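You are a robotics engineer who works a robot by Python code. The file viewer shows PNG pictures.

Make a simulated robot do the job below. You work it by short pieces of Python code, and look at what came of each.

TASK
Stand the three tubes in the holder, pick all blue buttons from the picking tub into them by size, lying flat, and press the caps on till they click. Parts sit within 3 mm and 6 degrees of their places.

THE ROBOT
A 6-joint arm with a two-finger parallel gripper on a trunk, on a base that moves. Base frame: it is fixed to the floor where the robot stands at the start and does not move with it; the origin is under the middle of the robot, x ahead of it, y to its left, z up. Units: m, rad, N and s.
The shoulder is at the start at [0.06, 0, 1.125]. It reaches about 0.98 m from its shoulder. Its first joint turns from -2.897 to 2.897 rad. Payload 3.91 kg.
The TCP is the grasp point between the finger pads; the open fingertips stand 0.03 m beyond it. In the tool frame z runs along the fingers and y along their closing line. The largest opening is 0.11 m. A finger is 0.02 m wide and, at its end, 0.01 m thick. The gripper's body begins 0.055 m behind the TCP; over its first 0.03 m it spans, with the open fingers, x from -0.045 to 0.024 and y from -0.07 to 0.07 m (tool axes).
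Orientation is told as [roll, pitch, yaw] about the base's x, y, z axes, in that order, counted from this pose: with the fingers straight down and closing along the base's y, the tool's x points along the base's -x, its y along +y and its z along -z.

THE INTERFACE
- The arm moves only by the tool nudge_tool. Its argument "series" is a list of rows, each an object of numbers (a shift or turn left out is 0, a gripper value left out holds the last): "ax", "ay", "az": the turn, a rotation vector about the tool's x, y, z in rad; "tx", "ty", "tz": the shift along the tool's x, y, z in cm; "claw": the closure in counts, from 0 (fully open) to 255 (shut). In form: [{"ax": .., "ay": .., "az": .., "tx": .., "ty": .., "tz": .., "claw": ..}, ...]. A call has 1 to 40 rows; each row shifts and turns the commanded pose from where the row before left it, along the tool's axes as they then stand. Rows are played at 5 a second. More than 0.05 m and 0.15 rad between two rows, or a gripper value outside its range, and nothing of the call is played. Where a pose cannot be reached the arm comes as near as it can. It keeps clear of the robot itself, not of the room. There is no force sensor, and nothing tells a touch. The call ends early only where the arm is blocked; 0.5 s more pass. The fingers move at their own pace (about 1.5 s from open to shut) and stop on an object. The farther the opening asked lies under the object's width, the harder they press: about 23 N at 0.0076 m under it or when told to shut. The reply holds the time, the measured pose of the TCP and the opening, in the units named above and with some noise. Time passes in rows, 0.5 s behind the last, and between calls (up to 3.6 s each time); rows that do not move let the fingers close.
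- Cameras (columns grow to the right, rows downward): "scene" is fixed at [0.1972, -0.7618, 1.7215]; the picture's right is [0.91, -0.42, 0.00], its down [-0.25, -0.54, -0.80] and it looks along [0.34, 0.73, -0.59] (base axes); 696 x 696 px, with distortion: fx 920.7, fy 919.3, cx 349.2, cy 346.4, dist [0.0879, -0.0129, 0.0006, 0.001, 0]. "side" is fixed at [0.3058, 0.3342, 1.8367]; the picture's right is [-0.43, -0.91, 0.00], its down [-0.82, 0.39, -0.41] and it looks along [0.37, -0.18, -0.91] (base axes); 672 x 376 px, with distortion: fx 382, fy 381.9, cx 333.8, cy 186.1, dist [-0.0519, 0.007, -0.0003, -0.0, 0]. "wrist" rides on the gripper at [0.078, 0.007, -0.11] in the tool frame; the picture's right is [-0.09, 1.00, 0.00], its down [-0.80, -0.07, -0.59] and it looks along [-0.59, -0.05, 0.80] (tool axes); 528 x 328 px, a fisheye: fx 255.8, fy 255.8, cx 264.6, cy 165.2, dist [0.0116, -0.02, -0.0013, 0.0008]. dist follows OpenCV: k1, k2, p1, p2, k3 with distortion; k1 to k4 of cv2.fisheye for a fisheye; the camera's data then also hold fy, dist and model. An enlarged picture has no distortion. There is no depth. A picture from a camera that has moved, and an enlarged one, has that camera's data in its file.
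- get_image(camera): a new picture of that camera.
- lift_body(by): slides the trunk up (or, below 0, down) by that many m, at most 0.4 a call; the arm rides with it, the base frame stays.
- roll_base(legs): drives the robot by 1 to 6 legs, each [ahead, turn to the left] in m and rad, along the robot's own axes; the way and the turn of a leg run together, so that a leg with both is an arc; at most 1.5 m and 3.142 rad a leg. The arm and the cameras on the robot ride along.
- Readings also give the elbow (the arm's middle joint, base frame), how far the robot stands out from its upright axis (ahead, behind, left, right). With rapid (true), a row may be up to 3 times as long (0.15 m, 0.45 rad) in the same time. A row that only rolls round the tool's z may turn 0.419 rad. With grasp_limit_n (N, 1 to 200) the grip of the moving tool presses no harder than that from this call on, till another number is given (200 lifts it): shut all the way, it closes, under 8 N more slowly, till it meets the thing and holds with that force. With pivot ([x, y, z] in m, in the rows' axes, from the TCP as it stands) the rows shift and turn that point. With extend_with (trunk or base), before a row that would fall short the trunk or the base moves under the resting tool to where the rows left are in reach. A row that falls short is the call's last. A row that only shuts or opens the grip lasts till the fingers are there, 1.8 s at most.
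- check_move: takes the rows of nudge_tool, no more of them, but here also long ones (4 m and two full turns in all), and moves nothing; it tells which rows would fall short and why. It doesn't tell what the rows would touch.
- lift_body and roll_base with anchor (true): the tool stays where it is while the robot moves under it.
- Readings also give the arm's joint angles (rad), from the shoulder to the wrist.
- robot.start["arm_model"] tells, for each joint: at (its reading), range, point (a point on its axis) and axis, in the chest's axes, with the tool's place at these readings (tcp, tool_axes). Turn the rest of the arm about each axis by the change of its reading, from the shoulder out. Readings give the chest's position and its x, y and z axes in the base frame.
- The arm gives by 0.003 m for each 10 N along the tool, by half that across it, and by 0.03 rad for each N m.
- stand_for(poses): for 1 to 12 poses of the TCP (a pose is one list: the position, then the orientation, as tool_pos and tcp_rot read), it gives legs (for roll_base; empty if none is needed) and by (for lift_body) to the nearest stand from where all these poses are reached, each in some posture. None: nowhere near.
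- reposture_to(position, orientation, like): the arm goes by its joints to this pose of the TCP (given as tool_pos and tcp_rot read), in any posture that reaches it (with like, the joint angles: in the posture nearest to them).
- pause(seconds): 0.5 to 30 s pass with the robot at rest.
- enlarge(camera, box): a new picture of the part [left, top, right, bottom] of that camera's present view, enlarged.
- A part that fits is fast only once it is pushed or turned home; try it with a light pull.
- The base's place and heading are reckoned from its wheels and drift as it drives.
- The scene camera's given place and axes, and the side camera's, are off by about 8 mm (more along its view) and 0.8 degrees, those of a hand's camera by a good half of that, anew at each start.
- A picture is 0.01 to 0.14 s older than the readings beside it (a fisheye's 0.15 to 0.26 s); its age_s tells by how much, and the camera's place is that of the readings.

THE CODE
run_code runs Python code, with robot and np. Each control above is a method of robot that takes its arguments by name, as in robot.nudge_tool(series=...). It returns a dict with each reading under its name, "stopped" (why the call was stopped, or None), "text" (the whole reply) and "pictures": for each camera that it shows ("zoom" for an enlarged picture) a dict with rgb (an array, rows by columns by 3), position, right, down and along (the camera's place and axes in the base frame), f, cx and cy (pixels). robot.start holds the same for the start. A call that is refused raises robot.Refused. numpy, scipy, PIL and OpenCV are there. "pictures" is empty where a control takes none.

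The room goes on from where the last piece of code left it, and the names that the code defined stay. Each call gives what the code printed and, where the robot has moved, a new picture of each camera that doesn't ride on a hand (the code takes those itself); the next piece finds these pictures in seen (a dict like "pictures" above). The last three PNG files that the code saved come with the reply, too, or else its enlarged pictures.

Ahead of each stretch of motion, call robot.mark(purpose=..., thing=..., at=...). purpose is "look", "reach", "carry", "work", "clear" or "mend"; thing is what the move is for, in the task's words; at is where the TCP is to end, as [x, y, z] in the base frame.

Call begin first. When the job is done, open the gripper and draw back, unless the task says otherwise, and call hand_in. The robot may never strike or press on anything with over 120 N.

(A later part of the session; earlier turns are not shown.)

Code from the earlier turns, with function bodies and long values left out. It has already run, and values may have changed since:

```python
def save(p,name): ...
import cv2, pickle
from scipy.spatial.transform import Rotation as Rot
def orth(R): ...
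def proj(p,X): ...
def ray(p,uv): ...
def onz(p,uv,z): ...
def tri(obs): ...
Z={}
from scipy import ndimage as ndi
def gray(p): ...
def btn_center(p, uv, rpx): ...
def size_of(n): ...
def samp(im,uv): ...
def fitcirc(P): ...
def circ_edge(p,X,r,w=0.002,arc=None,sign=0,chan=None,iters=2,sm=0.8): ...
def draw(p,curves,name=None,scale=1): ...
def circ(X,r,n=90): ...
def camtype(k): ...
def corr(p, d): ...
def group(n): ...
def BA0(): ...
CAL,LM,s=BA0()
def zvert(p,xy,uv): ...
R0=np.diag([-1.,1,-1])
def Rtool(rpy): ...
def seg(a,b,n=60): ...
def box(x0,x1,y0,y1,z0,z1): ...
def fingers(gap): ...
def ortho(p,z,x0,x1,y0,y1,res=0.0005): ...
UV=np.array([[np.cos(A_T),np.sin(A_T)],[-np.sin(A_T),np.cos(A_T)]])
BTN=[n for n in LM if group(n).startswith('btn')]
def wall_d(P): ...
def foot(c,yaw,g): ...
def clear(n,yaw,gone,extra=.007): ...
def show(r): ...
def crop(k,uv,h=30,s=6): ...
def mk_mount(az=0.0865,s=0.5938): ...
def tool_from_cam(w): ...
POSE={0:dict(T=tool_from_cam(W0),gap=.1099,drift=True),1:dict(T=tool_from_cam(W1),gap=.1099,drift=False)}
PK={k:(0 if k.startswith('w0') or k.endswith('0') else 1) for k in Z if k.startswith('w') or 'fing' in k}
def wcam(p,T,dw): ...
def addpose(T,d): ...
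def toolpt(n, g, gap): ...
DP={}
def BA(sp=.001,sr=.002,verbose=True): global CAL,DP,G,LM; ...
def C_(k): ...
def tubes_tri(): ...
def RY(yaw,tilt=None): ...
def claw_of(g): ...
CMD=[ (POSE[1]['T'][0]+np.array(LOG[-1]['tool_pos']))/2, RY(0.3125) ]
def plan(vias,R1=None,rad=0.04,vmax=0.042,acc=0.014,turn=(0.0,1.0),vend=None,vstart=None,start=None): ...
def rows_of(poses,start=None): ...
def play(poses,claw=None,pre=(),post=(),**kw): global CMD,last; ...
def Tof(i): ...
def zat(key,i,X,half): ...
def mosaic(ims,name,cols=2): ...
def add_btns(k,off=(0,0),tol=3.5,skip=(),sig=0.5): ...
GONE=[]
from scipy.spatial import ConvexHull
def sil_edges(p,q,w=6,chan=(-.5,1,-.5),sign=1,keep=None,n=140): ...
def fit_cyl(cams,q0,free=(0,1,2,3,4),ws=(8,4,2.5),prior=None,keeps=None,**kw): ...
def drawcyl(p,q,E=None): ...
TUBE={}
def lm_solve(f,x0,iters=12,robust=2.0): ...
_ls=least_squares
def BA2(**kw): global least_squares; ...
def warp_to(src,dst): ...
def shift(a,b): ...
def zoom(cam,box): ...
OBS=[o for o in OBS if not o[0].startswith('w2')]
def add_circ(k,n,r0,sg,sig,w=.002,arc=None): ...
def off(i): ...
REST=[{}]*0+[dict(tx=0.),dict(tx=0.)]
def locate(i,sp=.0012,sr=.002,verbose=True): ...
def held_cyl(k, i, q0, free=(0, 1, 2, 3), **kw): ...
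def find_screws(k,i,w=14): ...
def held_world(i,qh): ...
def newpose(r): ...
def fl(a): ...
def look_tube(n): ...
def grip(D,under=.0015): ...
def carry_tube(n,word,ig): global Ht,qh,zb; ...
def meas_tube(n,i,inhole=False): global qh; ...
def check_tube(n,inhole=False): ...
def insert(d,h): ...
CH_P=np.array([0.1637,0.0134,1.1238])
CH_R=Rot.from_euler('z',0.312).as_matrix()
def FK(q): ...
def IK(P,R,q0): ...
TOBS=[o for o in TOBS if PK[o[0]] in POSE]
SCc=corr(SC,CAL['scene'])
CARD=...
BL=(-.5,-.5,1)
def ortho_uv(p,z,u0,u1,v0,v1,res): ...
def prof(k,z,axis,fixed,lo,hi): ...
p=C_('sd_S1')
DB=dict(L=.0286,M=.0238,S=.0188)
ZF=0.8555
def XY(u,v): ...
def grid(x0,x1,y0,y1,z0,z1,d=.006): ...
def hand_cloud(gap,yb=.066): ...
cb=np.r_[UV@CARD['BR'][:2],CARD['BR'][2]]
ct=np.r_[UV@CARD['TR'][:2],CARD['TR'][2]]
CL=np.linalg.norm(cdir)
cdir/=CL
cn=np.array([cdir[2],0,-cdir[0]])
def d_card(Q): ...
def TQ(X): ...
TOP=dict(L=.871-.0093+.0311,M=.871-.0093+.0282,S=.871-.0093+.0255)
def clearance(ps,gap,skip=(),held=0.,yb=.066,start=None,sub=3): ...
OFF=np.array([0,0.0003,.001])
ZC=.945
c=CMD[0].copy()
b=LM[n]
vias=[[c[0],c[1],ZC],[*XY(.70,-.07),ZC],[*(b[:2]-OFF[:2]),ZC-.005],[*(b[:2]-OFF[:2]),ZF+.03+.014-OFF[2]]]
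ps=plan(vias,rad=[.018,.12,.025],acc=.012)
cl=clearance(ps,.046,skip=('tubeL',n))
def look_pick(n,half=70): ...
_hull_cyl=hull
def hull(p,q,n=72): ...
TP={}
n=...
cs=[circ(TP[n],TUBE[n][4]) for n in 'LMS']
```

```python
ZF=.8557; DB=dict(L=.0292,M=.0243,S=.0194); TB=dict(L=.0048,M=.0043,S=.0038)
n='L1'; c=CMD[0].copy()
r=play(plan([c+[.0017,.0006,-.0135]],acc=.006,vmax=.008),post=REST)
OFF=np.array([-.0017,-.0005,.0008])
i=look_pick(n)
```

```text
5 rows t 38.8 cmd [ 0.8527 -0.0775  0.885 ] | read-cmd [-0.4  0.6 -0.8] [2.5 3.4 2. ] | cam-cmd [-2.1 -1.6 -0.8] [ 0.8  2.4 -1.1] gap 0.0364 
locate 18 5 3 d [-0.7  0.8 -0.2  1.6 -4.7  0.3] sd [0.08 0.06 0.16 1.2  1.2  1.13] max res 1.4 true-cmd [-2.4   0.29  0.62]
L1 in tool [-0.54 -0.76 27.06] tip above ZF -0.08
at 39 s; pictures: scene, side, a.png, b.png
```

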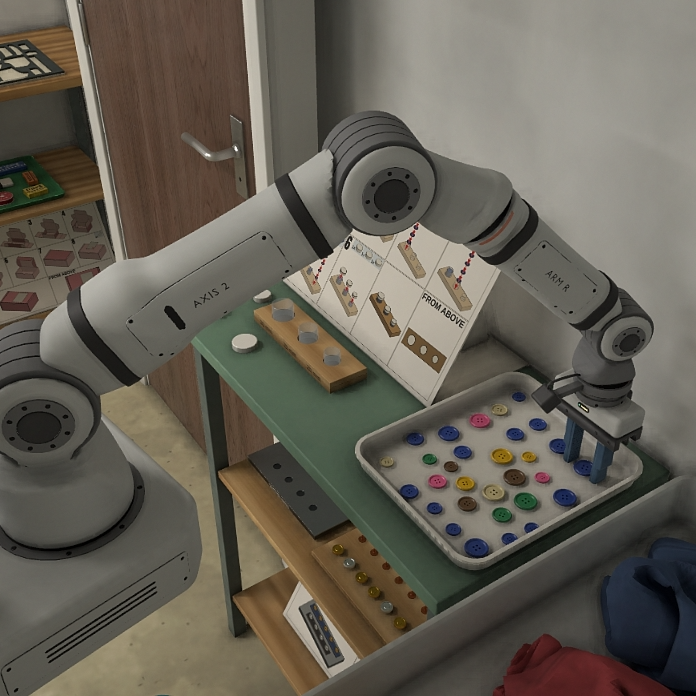

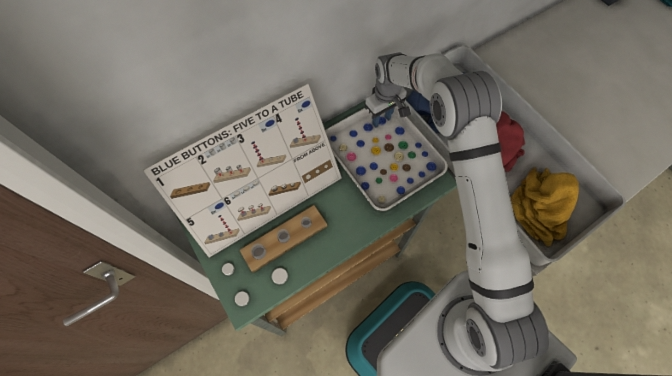

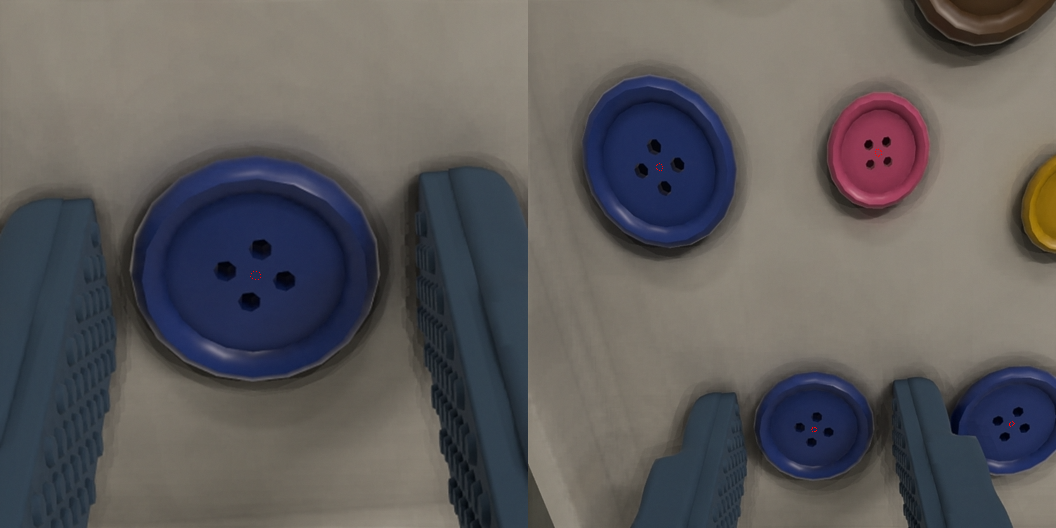

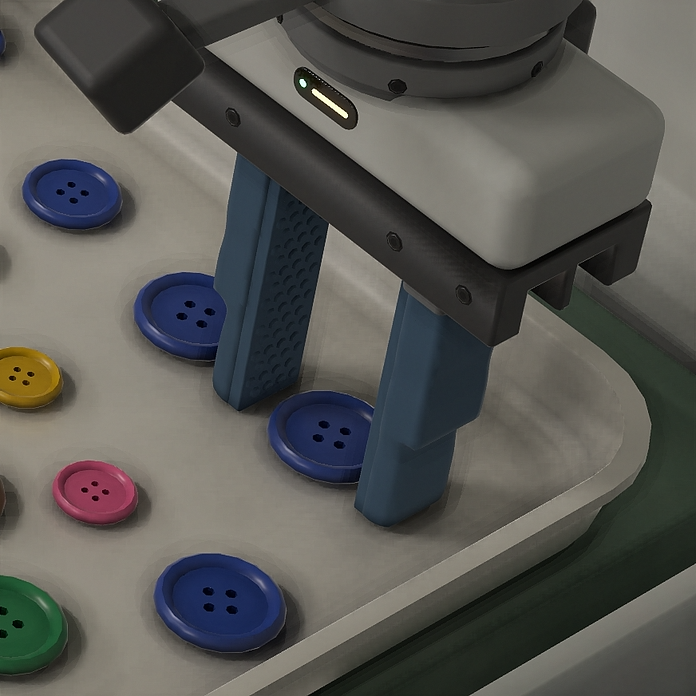

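```python
r=play([],post=[dict(claw=182.),dict(claw=190.),dict(tx=0.)])
i=newpose(r); DP[i]=DP[i-1].copy(); POSE[i]['T']=POSE[i-1]['T']; T=Tof(i); k='w%d_b'%i; zat(k,i,LM[n],48); zat('sc_g%d'%i,i,T[0],58)
mosaic([k,'sc_g%d'%i],'a.png')
```

```text
3 rows t 39.8 cmd [ 0.8527 -0.0775  0.885 ] | read-cmd [-0.2  0.5 -0.9] [ 2.5  3.4 -0. ] | cam-cmd [-1.9 -1.7 -0.8] [-0.5  2.6 -1.4] gap 0.0295
at 40 s; pictures: scene, side, a.png
```

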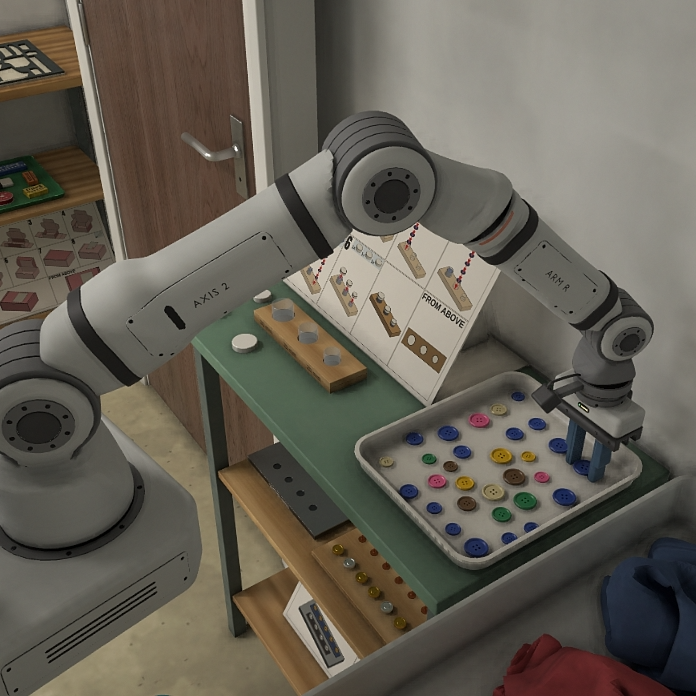

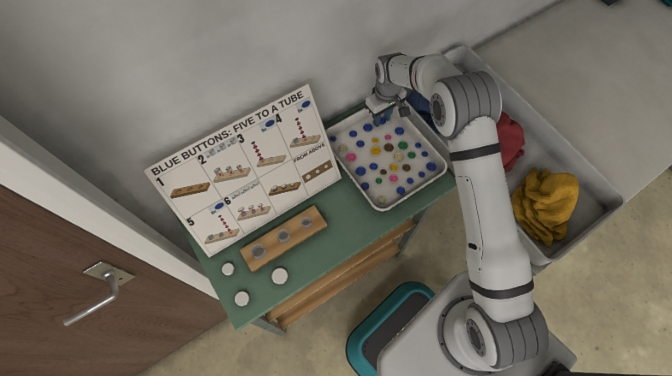

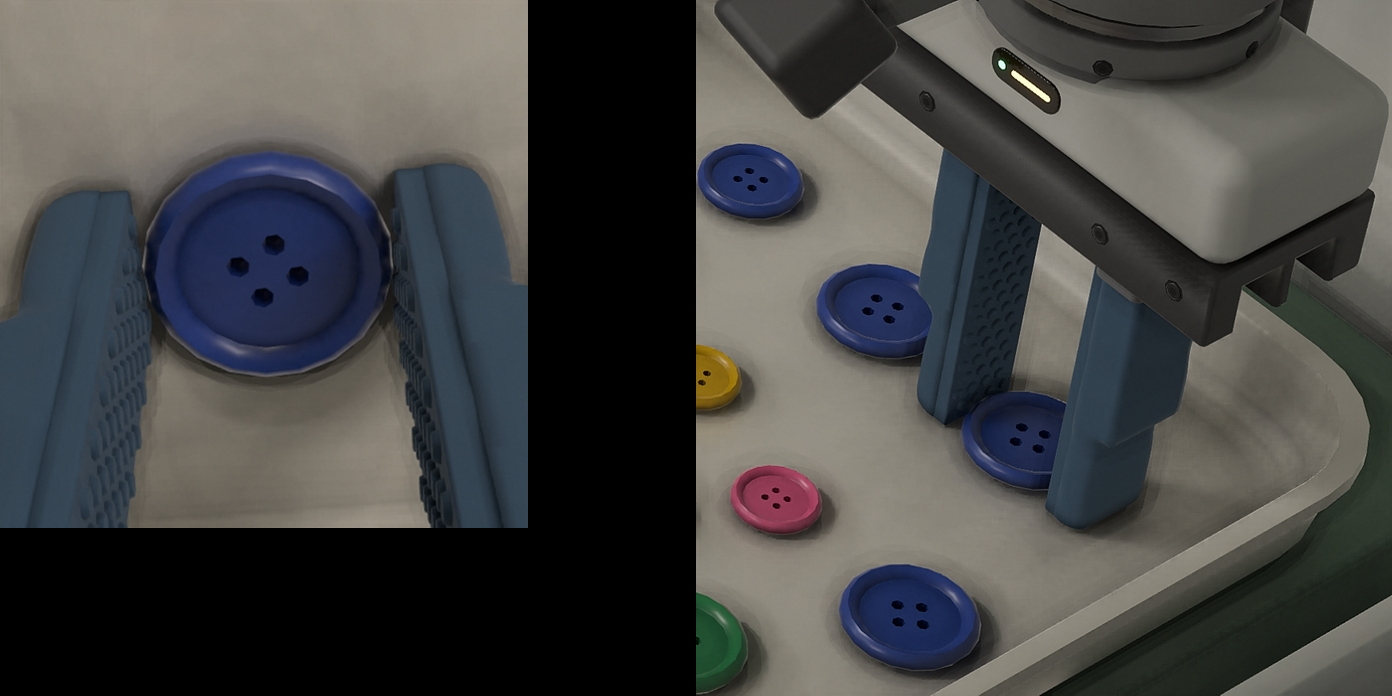

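```python
DB=dict(L=.0295,M=.0245,S=.0195)
def held_btn(k,i,n,zt,guess=(0,0)):
    # centre of the held button's face in the tool frame, face at tool z = zt
    T=Tof(i); p=C_(k); X=T[0]+T[1]@[guess[0],guess[1],zt]; uv=proj(p,X)[0]
    for rr in (.33,.27): uv,ok=btn_center2(p,uv,DB[n[0]]*1000*rr,X[2])
    o=T[1].T@(p['position']-T[0]); d=T[1].T@ray(p,uv)[0]; return o+d*(zt-o[2])/d[2],ok
def btn_center2(p,uv,rmm,z):
    im=ndi.gaussian_filter(np.asarray(p['rgb']).astype(float).max(2),0.6); u,v=uv; ok=False
    X=onz(p,[u,v],z)[0]; a=proj(p,[X+[0.001,0,0],X+[0,0.001,0]])-[u,v]; Mi=np.linalg.inv(a.T); h=int(np.abs(a).max()*rmm*1.5)+25
    y0,x0=max(0,int(v)-h),max(0,int(u)-h); sub=im[y0:int(v)+h,x0:int(u)+h]; yy,xx=np.mgrid[0:sub.shape[0],0:sub.shape[1]]
    for it in range(4):
        d=np.stack([xx+x0-u,yy+y0-v],-1)@Mi.T; m=np.hypot(d[...,0],d[...,1])<rmm
        if m.sum()<10: return np.array([u,v]),False
        w=np.clip(np.percentile(sub[m],65)*0.75-sub,0,None)*m; lab,n=ndi.label(w>0)
        if n==0: return np.array([u,v]),False
        if n>=4:
            s=ndi.sum(w,lab,range(1,n+1)); idx=np.argsort(-s)[:4]+1; c=np.array(ndi.center_of_mass(w,lab,idx)); v,u=c.mean(0)+[y0,x0]
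            rr=np.linalg.norm((c[:,::-1]-c[:,::-1].mean(0))@Mi.T,axis=1); ok=np.sort(s)[-4]>0.2*s.max() and rr.std()<.12*rr.mean()
        else: v,u=np.array(ndi.center_of_mass(w))+[y0,x0]; ok=False
    return np.array([u,v]),bool(ok)
def add_btns(k,off=(0,0),tol=3.5,skip=(),sig=0.5):
    p=C_(k); H,W=p['rgb'].shape[:2]; n_=0
    for n in BTN:
        if n in skip or n in GONE: continue
        uv=proj(p,LM[n])[0]
        if not(15<uv[0]<W-15 and 15<uv[1]<H-15): continue
        c,ok=btn_center2(p,uv,DB[size_of(n)]*1000*0.33,LM[n][2]); c,ok=btn_center2(p,c,DB[size_of(n)]*1000*0.27,LM[n][2])
        if ok and np.linalg.norm(onz(p,c,LM[n][2])[0]-LM[n])<.004: OBS.append((k,n,c,sig)); n_+=1
    return n_
TUBX=[np.eye(2),np.zeros(2)]; _wall_d=wall_d
def wall_d(P): return _wall_d((P-TUBX[1])@TUBX[0])
def update_tub(verbose=True):
    M={}
    for j,(x,y) in enumerate([(370,400),(450,380),(500,410),(385,460),(450,460)]):
        k='sc_u%d'%j; Z[k]=zoom('scene',[x,y,x+116,y+116]); p=C_(k)
        for n in BTN:
            if n in GONE or n in M: continue
            uv=proj(p,LM[n])[0]
            if not(45<uv[0]<650 and 45<uv[1]<650): continue
            c,ok=btn_center2(p,uv,DB[size_of(n)]*1000*0.33,LM[n][2]); c,ok=btn_center2(p,c,DB[size_of(n)]*1000*0.27,LM[n][2])
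            X=onz(p,c,LM[n][2])[0]
            if ok and np.linalg.norm(X-LM[n])<.005: M[n]=X
    A=np.array([LM[n][:2] for n in M]); B=np.array([M[n][:2] for n in M]); c=A.mean(0)
    f=lambda x:(((A-c)@Rot.from_euler('z',x[2]).as_matrix()[:2,:2].T+c+x[:2]-B)*1000).ravel()
    s=_ls(f,[0,0,0],loss='cauchy',f_scale=.15,x_scale=.001); R=Rot.from_euler('z',s.x[2]).as_matrix()[:2,:2]; t=c+s.x[:2]-R@c
    res=np.linalg.norm(s.fun.reshape(-1,2),axis=1); moved={n:round(e,1) for n,e in zip(M,res) if e>.5}
    if np.abs(s.x[:2]).max()>.00008 or abs(s.x[2])>.0006:
        for n in BTN: LM[n][:2]=R@LM[n][:2]+t
        TUBX[:]=[R@TUBX[0],R@TUBX[1]+t]
    for n in moved: LM[n]=M[n]
    if verbose: print('tub shift',(s.x*1000).round(2),'seen',len(M),'moved',moved,'unseen',[n for n in BTN if n not in M and n not in GONE])
ZB=27.06e-3; hb,ok=held_btn('w19_b',19,'L1',ZB); print(hb*1000,ok)
GONE.append('L1')
def carry_btn(n,vias,R1=None,h=.003,turn=(.15,.8),rad=None):
    s=n[0]; c=CMD[0].copy(); R1=CMD[1] if R1 is None else R1
    e=TP[s]+[0,0,.03+h]-OFFT[s]-R1@[hb[0],hb[1],0]
    V=[[c[0],c[1],ZC]]+[[*v,ZC] for v in vias]+[[e[0],e[1],ZC],e]
    ps=plan(V,R1=R1,rad=rad or [.025]+[.12]*len(vias)+[.016],acc=.011,turn=turn,vstart=(.006,.008)); cl=clearance(ps,DB[s],skip=('tube'+s,),held=DB[s]); print(len(ps),cl)
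    assert cl['card']>8 and cl['wall']>10
    robot.mark(purpose='carry',thing=WORD[s]+' blue button',at=fl(e+OFFT[s]))
    return play(ps,post=REST)
WORD=dict(L='large',M='medium',S='small'); OFFT=dict(L=np.array([.0005,-.0005,.0008]),M=np.array([-.0005,-.0002,.0008]),S=np.array([-.0002,0,.001]))
r=carry_btn('L1',[XY(.70,-.07)])
update_tub()
def look_drop(n):
    global OFF,hb
    s=n[0]; OFF=OFFT[s].copy(); i=newpose(last); T=Tof(i); k='w%d_t'%i
    zat(k,i,T[0]+[0,0,-.034],52); zat('sc_g%d'%i,i,T[0]+[0,0,-.005],60); TOBS.extend(find_screws('sc_g%d'%i,i))
    if any(PK[o[0]]==i for o in TOBS): locate(i,verbose=False)
    for m,r0 in (('capL',.0199),('capM',.0174),('capS',.0149)):
        u=proj(wcam(POSE[i]['w'],Tof(i),CAL['wrist']),LM[m])[0]
        if 40<u[0]<490 and 5<u[1]<135 and np.linalg.norm(LM[m]-T[0])<.25: zat('w%d_%s'%(i,m),i,LM[m],50); add_circ('w%d_%s'%(i,m),m,r0,-1,1.2,w=.0022)
    locate(i); T=Tof(i); hb,ok=held_btn(k,i,n,ZB,hb[:2]); X=T[0]+T[1]@hb
    print('held',(hb*1000).round(2),ok,'button - mouth',((X-TP[s])*1000).round(2),'tip over rim',round((T[0][2]-.03-TP[s][2])*1000,2))
    cs=[circ(TP[s],TUBE[s][4],150),(circ(X-[0,0,.0004],DB[s]/2,150),(255,255,0))]
    mosaic([draw(C_(k),cs),draw(C_('sc_g%d'%i),cs)],'a.png'); return i,X-TP[s]
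i,dd=look_drop('L1')
```

```text
[-0.57935503  0.0801372  27.06      ] True
19 {'reach': -0.0, 'elbow': 1, 'roll': 1, 'card': 44.1, 'wall': 50.0, 'arm-card': 125.1, 'tubes': 24.9, 'tub': 23.0, 'btn': 8.3}
21 rows t 44.1 cmd [0.6121 0.4037 0.9257] | read-cmd [ 1.2  0.4 -0.2] [ 2.5  3.4 -0. ] | cam-cmd [ 0.1  0.3 -0.3] [ 1.5  0.6 -1.8] gap 0.0295 
tub shift [-0.25  0.76  3.24] seen 29 moved {} unseen []
w20_capM capM [0.13 0.02 0.  ] D 35.07 0.064
w20_capS capS [ 0.31 -0.03  0.  ] D 30.19 0.041
locate 20 2 4 d [-0.7  0.2 -0.2 -0.3  0.7  0.7] sd [0.13 0.31 0.26 1.32 1.22 1.35] max res 0.5 true-cmd [-0.2  -0.31  0.56]
held [-0.78  0.11 27.06] True button - mouth [-0.58  0.3   5.7 ] tip over rim 2.76
at 44 s; pictures: scene, side, a.png
```

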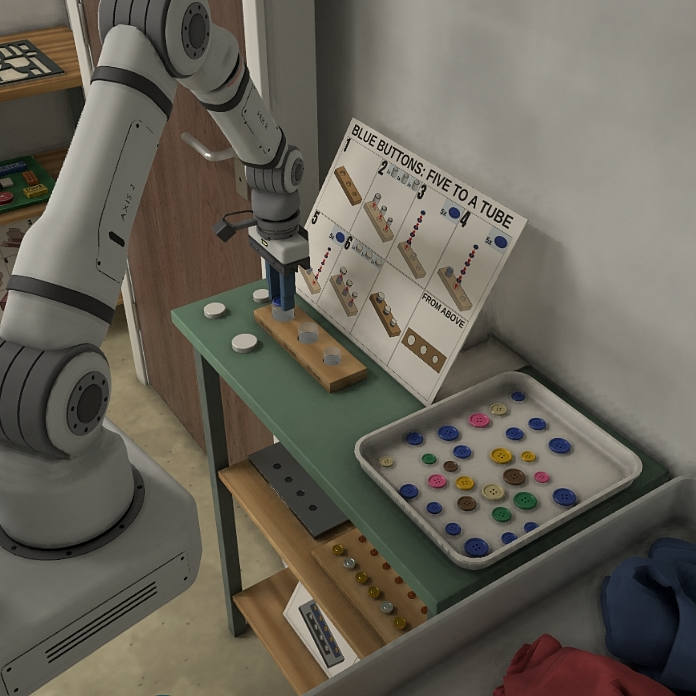

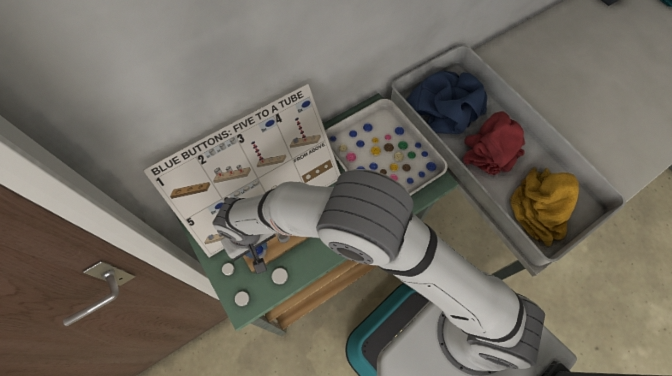

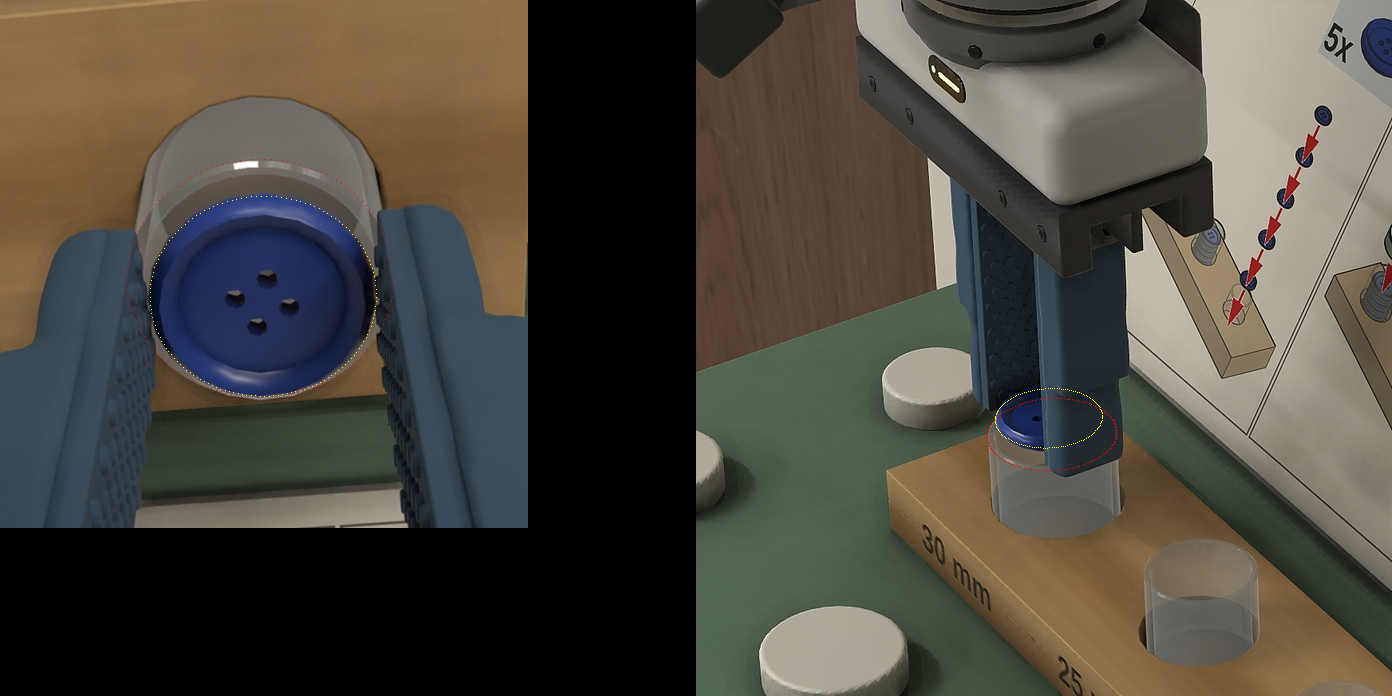

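```python
def release(s,g=None):
    robot.mark(purpose='clear',thing=WORD[s]+' blue button',at=fl(CMD[0]+OFFT[s]))
    r=play([],post=[dict(claw=claw_of(g or DB[s]+.0072)),dict(tx=0.)])
    j=max(POSE); i=newpose(r); DP[i]=DP[j].copy(); POSE[i]['T']=POSE[j]['T']
    zat('w%d_t'%i,i,TP[s]-[0,0,.008],48); zat('sc_g%d'%i,i,TP[s]-[0,0,.008],58)
    a=np.asarray(Z['sc_g%d'%i]['rgb'])[216:480,216:480]; a=cv2.resize(a,(528,528),interpolation=cv2.INTER_CUBIC)
    mosaic(['w%d_t'%i,a],'a.png'); return i
i=release('L')
```

```text
2 rows t 45.3 cmd [0.6121 0.4037 0.9257] | read-cmd [ 1.4  0.4 -0.4] [ 2.5  3.4 -0. ] | cam-cmd [ 0.3  0.3 -0.7] [ 1.5  0.7 -1.8] gap 0.0362
at 45 s; pictures: scene, side, a.png
```

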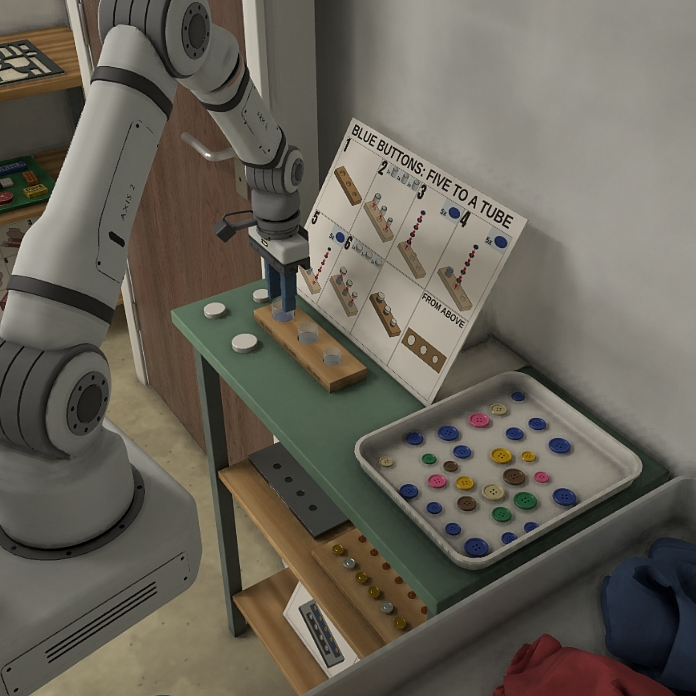

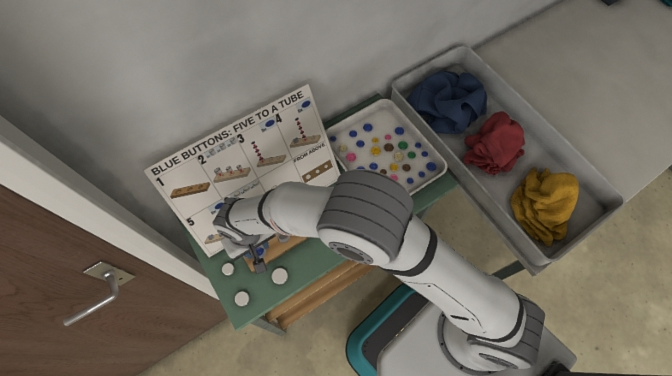

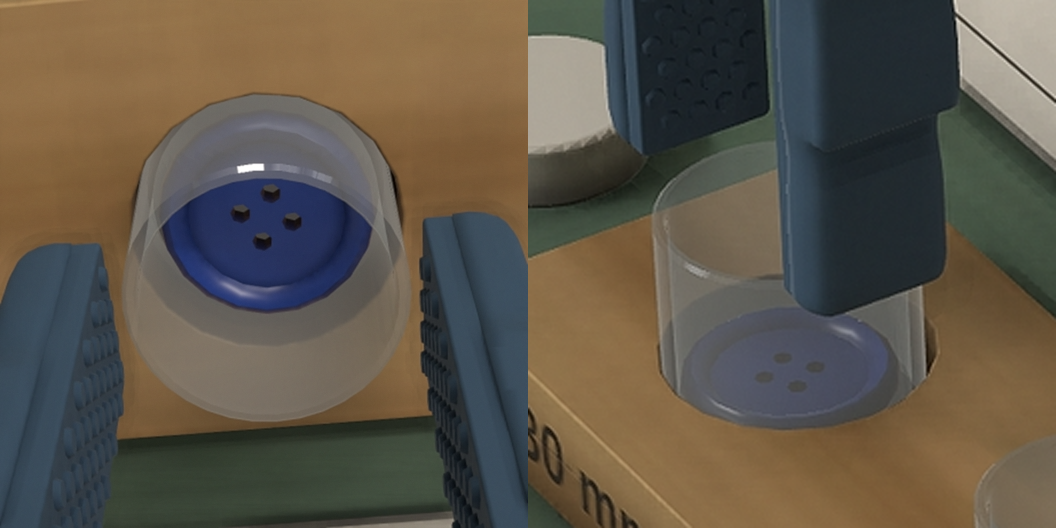

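```python
LOCS=[j for j in POSE if j>=3 and j not in(8,16,19,21) and 'cmd' in POSE[j]]
def off_pred(P,R):
    X=np.array([np.r_[POSE[j]['cmd'][0][:2]/.3,POSE[j]['cmd'][1][:2,0]*.35] for j in LOCS]); Y=np.array([off(j) for j in LOCS]); m=np.array([-.0005,0,.0008])
    x=np.r_[np.array(P[:2])/.3,R[:2,0]*.35]; kf=lambda A,B: 1.3**2*np.exp(-.5*((A[:,None]-B[None])**2).sum(-1))
    return m+(kf(x[None],X)@np.linalg.solve(kf(X,X)+.6**2*np.eye(len(X)),Y-m))[0]
def reach_btn(n,yaw,vias,tip=.0007,gap=None,turn=(.1,.8),shift=(0,0,0),rad=None,zc=None,R1=None,dry=False,yb=.066,mark=True):
    global OFF
    s=n[0]; c=CMD[0].copy(); R1=RY(yaw) if R1 is None else R1; OFF=off_pred(LM[n],R1); gap=gap or last['finger_gap']; zc=zc or ZC
    e=np.r_[LM[n][:2],ZF+tip]-R1@[0,0,.03]+shift-OFF
    V=[[c[0],c[1],zc]]+[([*v,zc] if len(v)==2 else v) for v in vias]+[[e[0],e[1],zc-.005],e]
    ps=plan(V,R1=R1,rad=rad or [.018]+[.12]*len(vias)+[.025],acc=.012,turn=turn,vend=(.008,.005)); cl=clearance(ps,gap,skip=('tubeL','tubeM','tubeS',n),yb=yb); print(len(ps),cl,'OFF',(OFF*1000).round(1))
    if dry: return ps
    assert cl['card']>8 and cl['wall']>8 and cl['tub']>1 and cl['btn']>1 and cl['reach']>-1
    if mark: robot.mark(purpose='reach',thing=WORD[s]+' blue button',at=fl(e+OFF))
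    play(ps,claw=({3:claw_of(gap)} if abs(gap-last['finger_gap'])>.002 else None),post=REST)
    i=look_pick(n); LOCS.append(i); return i
i=reach_btn('L2',0.15,[XY(.70,-.07)])
```

```text
19 {'reach': -0.0, 'elbow': 1, 'roll': 1, 'card': 38.0, 'wall': 47.5, 'arm-card': 113.8, 'tub': 35.6, 'btn': 8.8} OFF [-2.  -0.1  0.7]
21 rows t 49.6 cmd [ 0.8481 -0.0284  0.8857] | read-cmd [ 0.8 -0.8 -0.7] [ 2.5  3.4 -0. ] | cam-cmd [-1.1 -1.1 -1.7] [ 0.9 -0.9 -0.8] gap 0.0362 
locate 22 5 4 d [ 0.1  0.2 -0.2  3.3  4.2  0. ] sd [0.08 0.06 0.15 1.27 1.14 1.14] max res 2.2 true-cmd [-1.88  0.13  0.51]
L2 in tool [ 0.04 -0.36 27.61] tip above ZF 0.47
at 50 s; pictures: scene, side, a.png, b.png
```

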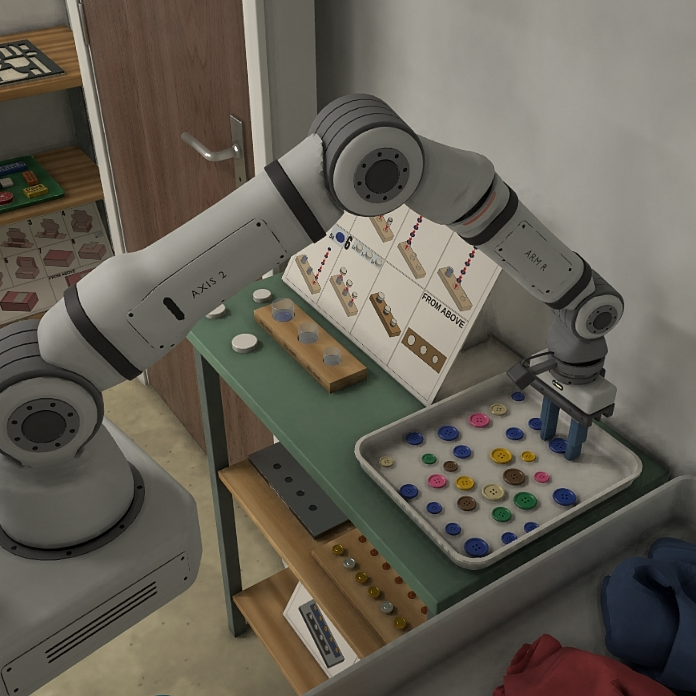

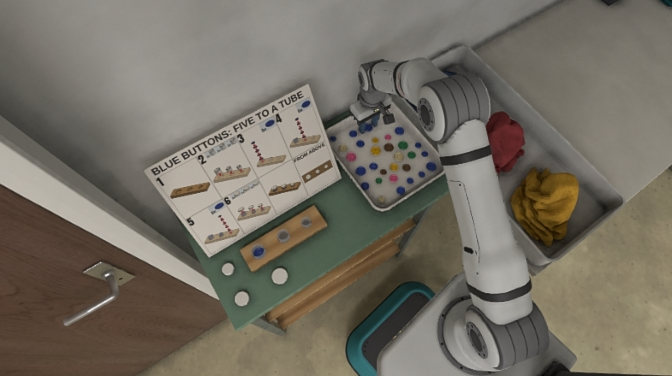

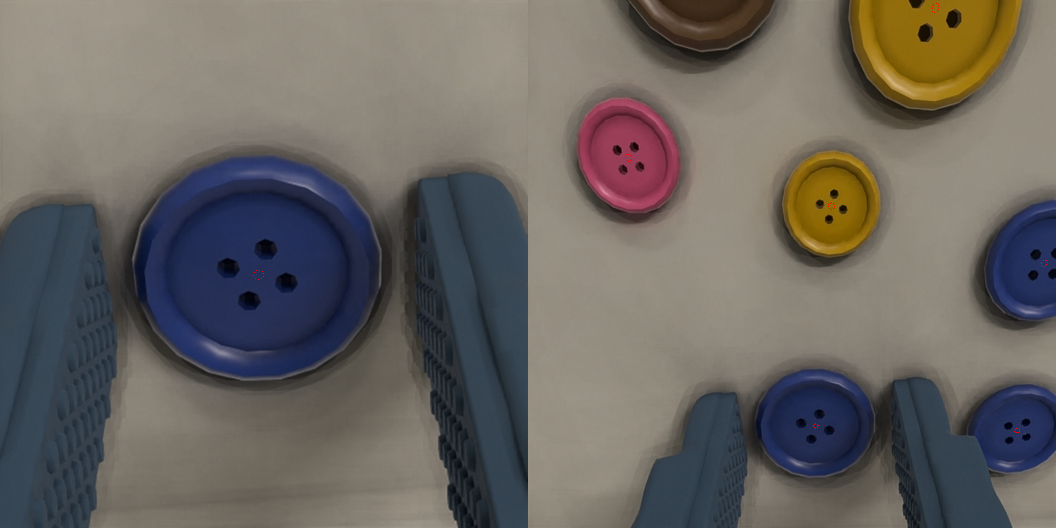

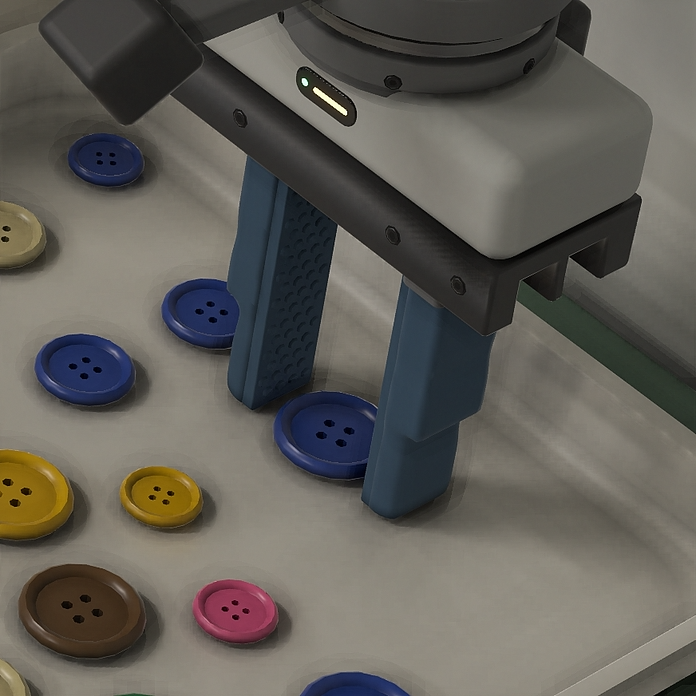

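```python
def take(n):
    global ZB,hb
    s=n[0]; j=max(POSE); T=Tof(j); X=T[1].T@(LM[n]-T[0]); ZB=X[2]
    c2=claw_of(DB[s]-.0015); c0=claw_of(last['finger_gap'])
    r=play([],post=([dict(claw=c2-8)] if c2-8-c0>=7.5 else [])+[dict(claw=c2)])
    assert abs(r['finger_gap']-DB[s])<.0009,r['finger_gap']
    hb=np.array([X[0],0,ZB]); GONE.append(n)
take('L2')
OFFT['L']=off_pred(TP['L'],CMD[1])
r=carry_btn('L2',[XY(.70,-.07)],h=.0025); update_tub(); i,dd=look_drop('L2'); LOCS.append(i)
```

```text
2 rows t 50.6 cmd [ 0.8481 -0.0284  0.8857] | read-cmd [ 0.8 -0.5 -0.9] [ 2.5  3.4 -0. ] | cam-cmd [-1.1 -0.8 -1.9] [ 0.7 -0.4 -0.9] gap 0.0296 
18 {'reach': -0.0, 'elbow': 1, 'roll': 1, 'card': 38.1, 'wall': 47.5, 'arm-card': 114.0, 'tubes': 24.8, 'tub': 31.4, 'btn': 12.1}
20 rows t 54.7 cmd [0.6129 0.4037 0.9252] | read-cmd [ 0.8 -0.  -1.7] [ 2.5  3.4 -0. ] | cam-cmd [-0.5 -0.2 -0.8] [ 1.2  1.8 -2.2] gap 0.0296 
tub shift [-0.    0.   -0.01] seen 28 moved {} unseen []
w23_capM capM [-0.05 -0.41  0.  ] D 35.07 0.055
w23_capS capS [-0.03 -0.51  0.  ] D 30.14 0.024
locate 23 2 4 d [-0.4  0.2 -1.1  0.6  0.1  0.4] sd [0.13 0.3  0.26 1.32 1.22 1.34] max res 0.4 true-cmd [-0.17 -0.15 -0.32]
held [ 0.35  0.08 27.61] True button - mouth [-0.83  0.27  3.76] tip over rim 1.37
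at 55 s; pictures: scene, side, a.png
```

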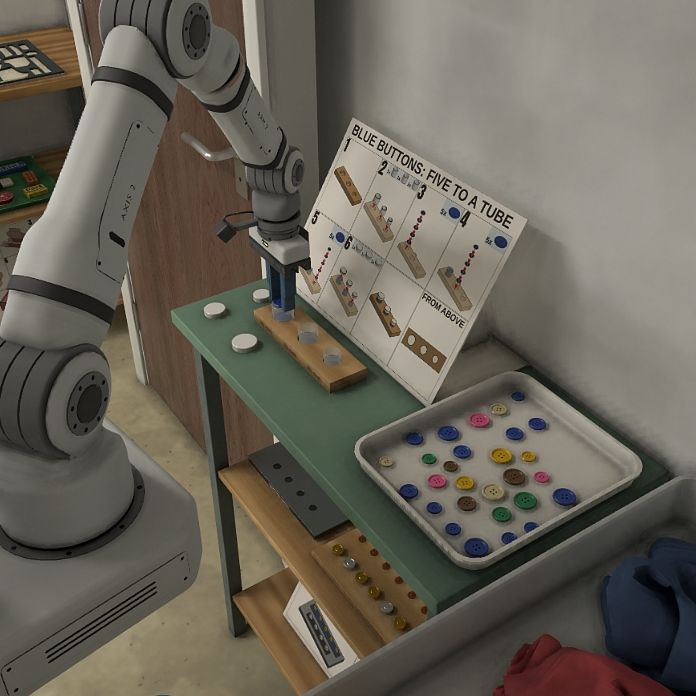

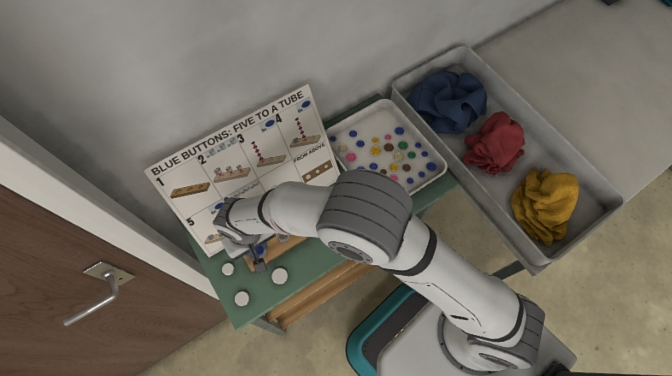

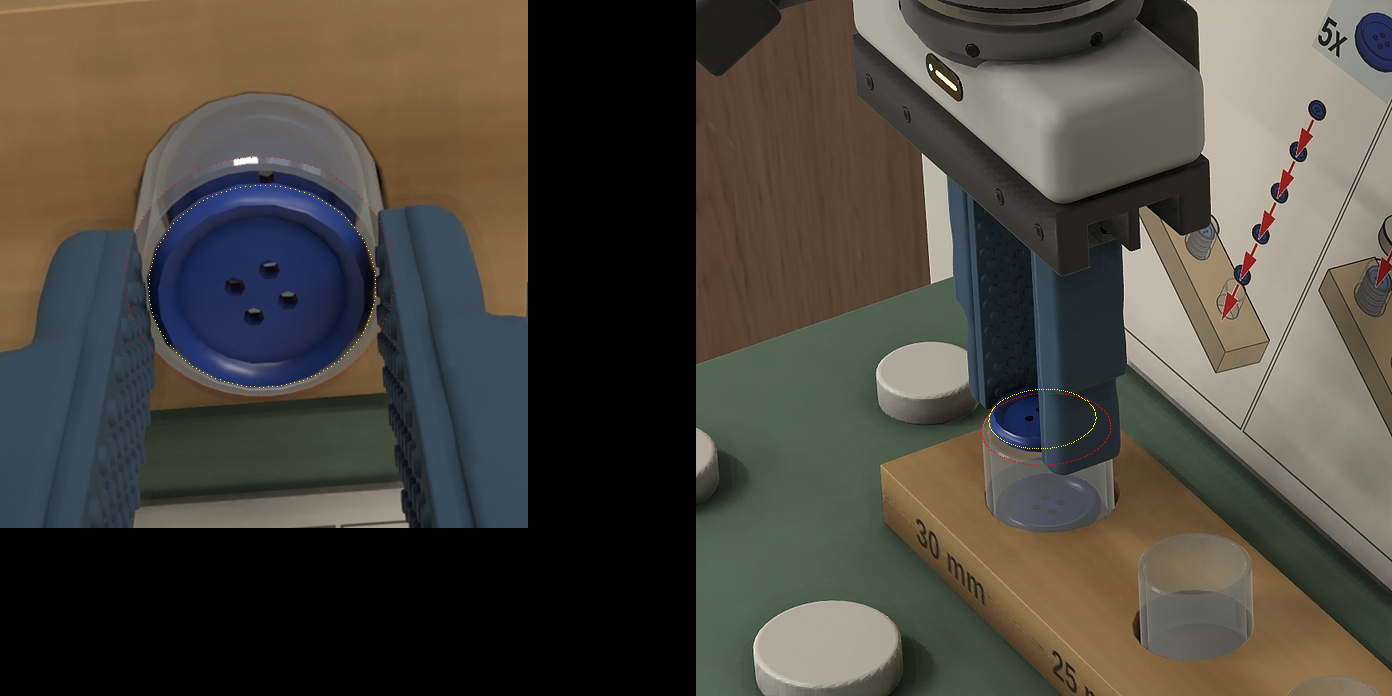

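```python
i=release('L')
def clear(n,yaw,gone,extra=.0068):
    P=foot(LM[n][:2],yaw,DB[n[0]]+extra); w=wall_d(P).min()
    b=min(np.linalg.norm(P-LM[m][:2],axis=1).min()-DB[size_of(m)]/2 for m in BTN if m!=n and m not in gone)
    return w,b
order=['L5','L3','L4','M4','M3','M5','M2','M1','S5','S4','S3','S2','S1']
yaws=np.arange(-20,135,5)
print('   ',' '.join('%3d'%y for y in yaws))
for j,n in enumerate(order):
    print(n,' ',' '.join('%3d'%round(1000*min(clear(n,np.radians(y),GONE+order[:j]))) for y in yaws))
```

```text
2 rows t 55.7 cmd [0.6129 0.4037 0.9252] | read-cmd [ 0.9  0.1 -1.9] [ 2.5  3.4 -0. ] | cam-cmd [-0.4 -0.1 -1. ] [ 1.2  1.9 -2.1] gap 0.0368 
    -20 -15 -10  -5   0   5  10  15  20  25  30  35  40  45  50  55  60  65  70  75  80  85  90  95 100 105 110 115 120 125 130
L5    -2  -1  -1  -1  -1  -1  -1  -2  -2  -1   0   2   3   4   5   6   6   6   7   7   7   7   7   6   6   6   7   8   8   9   7
L3    -1  -2  -2  -2  -1   0   0  -1  -1  -2  -2  -2  -1  -1   0   1   3   4   6   8   7   7   6   6   6   7   9  11   9   7   5
L4    -5  -5  -5  -5  -4  -4  -3  -4  -5  -5  -5  -5  -5  -4  -3  -2  -1   1   2   3   3   3   4   4   4   3   3   2   2   1   0
M4   -12 -12 -12 -12 -11 -11 -10 -11 -12 -12 -12 -12 -12 -11 -10 -10  -8  -7  -6  -4  -2   0   2   4   5   3   1  -1  -3  -5  -6
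M3     0   2   4   6   8   9  11  12  11  10  10   9  10  11  10  10   9   7   6   4   2   0  -2  -4  -5  -4  -4  -3  -3  -3  -3
M5     0   2   4   4   4   4   5   6   6   5   3   1  -1  -2  -3  -4  -5  -6  -6  -6  -6  -6  -6  -5  -4  -5  -6  -6  -6  -6  -6
M2     9  10  11  11  10   9   9   9   9  10  12  12  11   9   6   4   3   1   0   0   0   1   2   2   2   1   1   0   0   1   2
M1    18  20  21  20  19  18  18  18  18  19  20  19  18  16  15  14  13  13  12  12  12  12  13  13  14  13  13  12  12  12  12
S5     5   5   6   7   7   7   7   7   6   5   5   5   5   5   4   4   5   6   6   6   6   6   5   4   4   4   5   6   6   6   6
S4     9  10  12  13  15  17  18  16  14  13  11  10   8   7   6   5   4   4   4   4   4   4   4   5   6   5   4   4   4   4   4
S3   -11 -11 -11 -11 -10 -10  -9 -10 -11 -11 -11 -11 -11 -11 -10  -9  -8  -7  -6  -4  -3  -1   1   1   1   0   0  -2  -4  -5  -7
S2   -14 -14 -14 -13 -13 -12 -12 -12 -13 -13 -14 -14 -13 -13 -12 -12 -11 -10  -8  -7  -5  -4  -2   0   1  -1  -3  -4  -6  -8  -9
S1    -2  -2  -2  -2  -1  -1  -1  -1   0   0   0   0   0  -1  -2  -3  -4  -4  -4  -5  -4  -4  -4  -3  -3  -3  -4  -4  -4  -4  -4
at 56 s; pictures: scene, side, a.png
```

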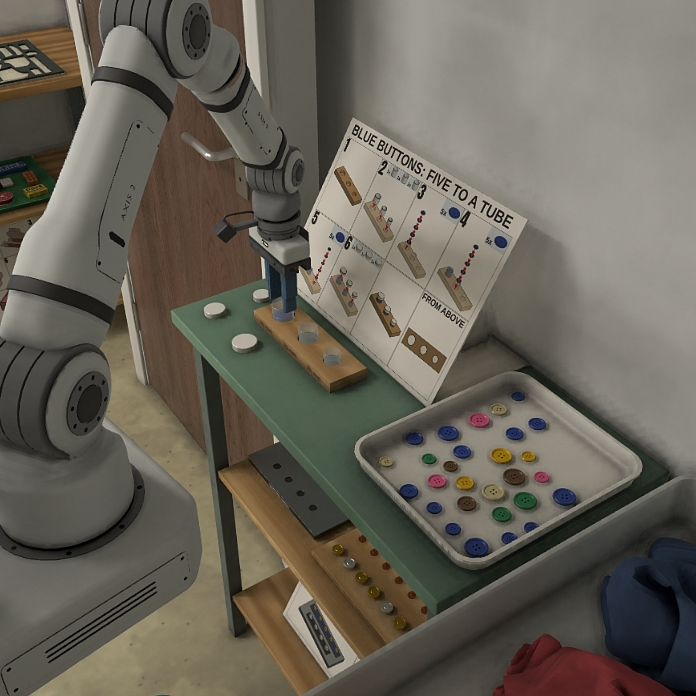

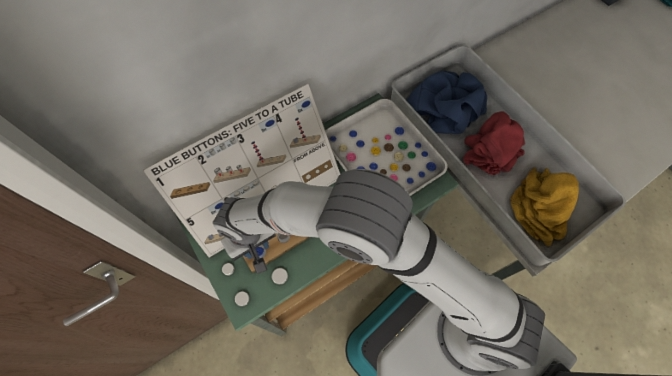

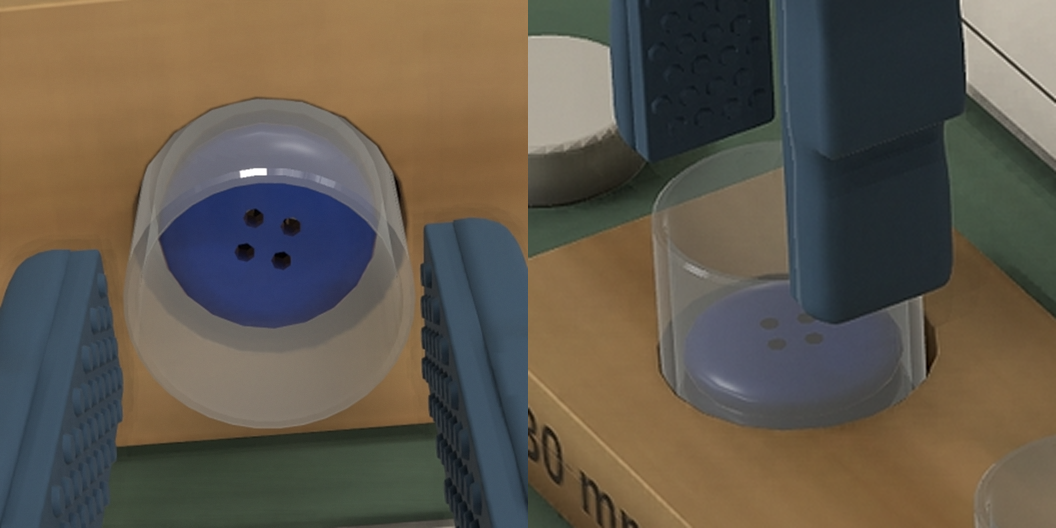

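```python
def tool_cam(k,i):
    T=Tof(i); p=dict(C_(k)); M=R0@T[1].T; p['position']=M@(p['position']-T[0])
    for a in('right','down','along'): p[a]=M@p[a]
    return p
for j,hbx in ((21,(-.78,.11)),(24,(.35,.08))):
    k='w%d_t'%j; p=C_(k); T=Tof(j)
    X,r_,e,E=circ_edge(p,TP['L'],.0179,w=.0007,chan=(0,0,1),sign=-1,arc=(.15-1.25,.15+1.25),iters=1); print('far outer',((X-TP['L'])*1000).round(2),round(r_*2000,2),round(e,3))
    X2,r2,e,E2=circ_edge(p,TP['L'],.0161,w=.0009,chan=(1,1,0),sign=1,arc=(np.pi+.15-.75,np.pi+.15+.75),iters=1); print('near inner radius',np.median(np.linalg.norm(E2[:,:2]-TP['L'][:2],axis=1))*1000)
    X3,r3,e,E3=circ_edge(p,TP['L'],.0179,w=.0006,chan=(1,1,1),sign=0,arc=(np.pi+.15-.75,np.pi+.15+.75),iters=1); print('near outer radius',np.median(np.linalg.norm(E3[:,:2]-TP['L'][:2],axis=1))*1000)
    q,e=fitcirc(np.vstack([E,E3])[:,:2]); print('outer circle',((q[:2]-TP['L'][:2])*1000).round(2),q[2]*2000,e,'inner near',np.median(np.linalg.norm(E2[:,:2]-q[:2],axis=1))*2000)
    print('button - mouth',((T[0]+T[1]@[hbx[0]/1e3,hbx[1]/1e3,.0273])[:2]-q[:2])*1000)
# pose of the top button from its four holes in two views
p=C_('w24_t'); ps_=C_('sc_g24')
hw=[(254,217),(291,226),(245,252),(281,261)]
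Z['big']=zoom('wrist',[250,85,290,125]); 
a=np.asarray(Z['w24_t']['rgb']); b=np.asarray(Z['sc_g24']['rgb'])[260:436,260:436]
mosaic([cv2.resize(a[60:460,70:470],(800,800),interpolation=cv2.INTER_CUBIC),cv2.resize(np.clip(b*1.5,0,255).astype(np.uint8),(800,800),interpolation=cv2.INTER_CUBIC)],'a.png')
```

```text
far outer [-0.19  0.03  0.  ] 35.58 0.021
near inner radius 16.189999999999955
near outer radius 18.020000000000003
outer circle [-0.23  0.02] 35.63486996414629 0.02283081606806875 inner near 31.930857175082096
button - mouth [-0.3478169  0.2788307]
far outer [-0.12  0.54  0.  ] 35.59 0.019
near inner radius 16.130000000000013
near outer radius 17.760000000000055
outer circle [-0.16  0.53] 35.6544361790884 0.026557502634298735 inner near 31.959200048043936
button - mouth [-0.66798079 -0.2571129 ]
at 56 s; pictures: a.png
```

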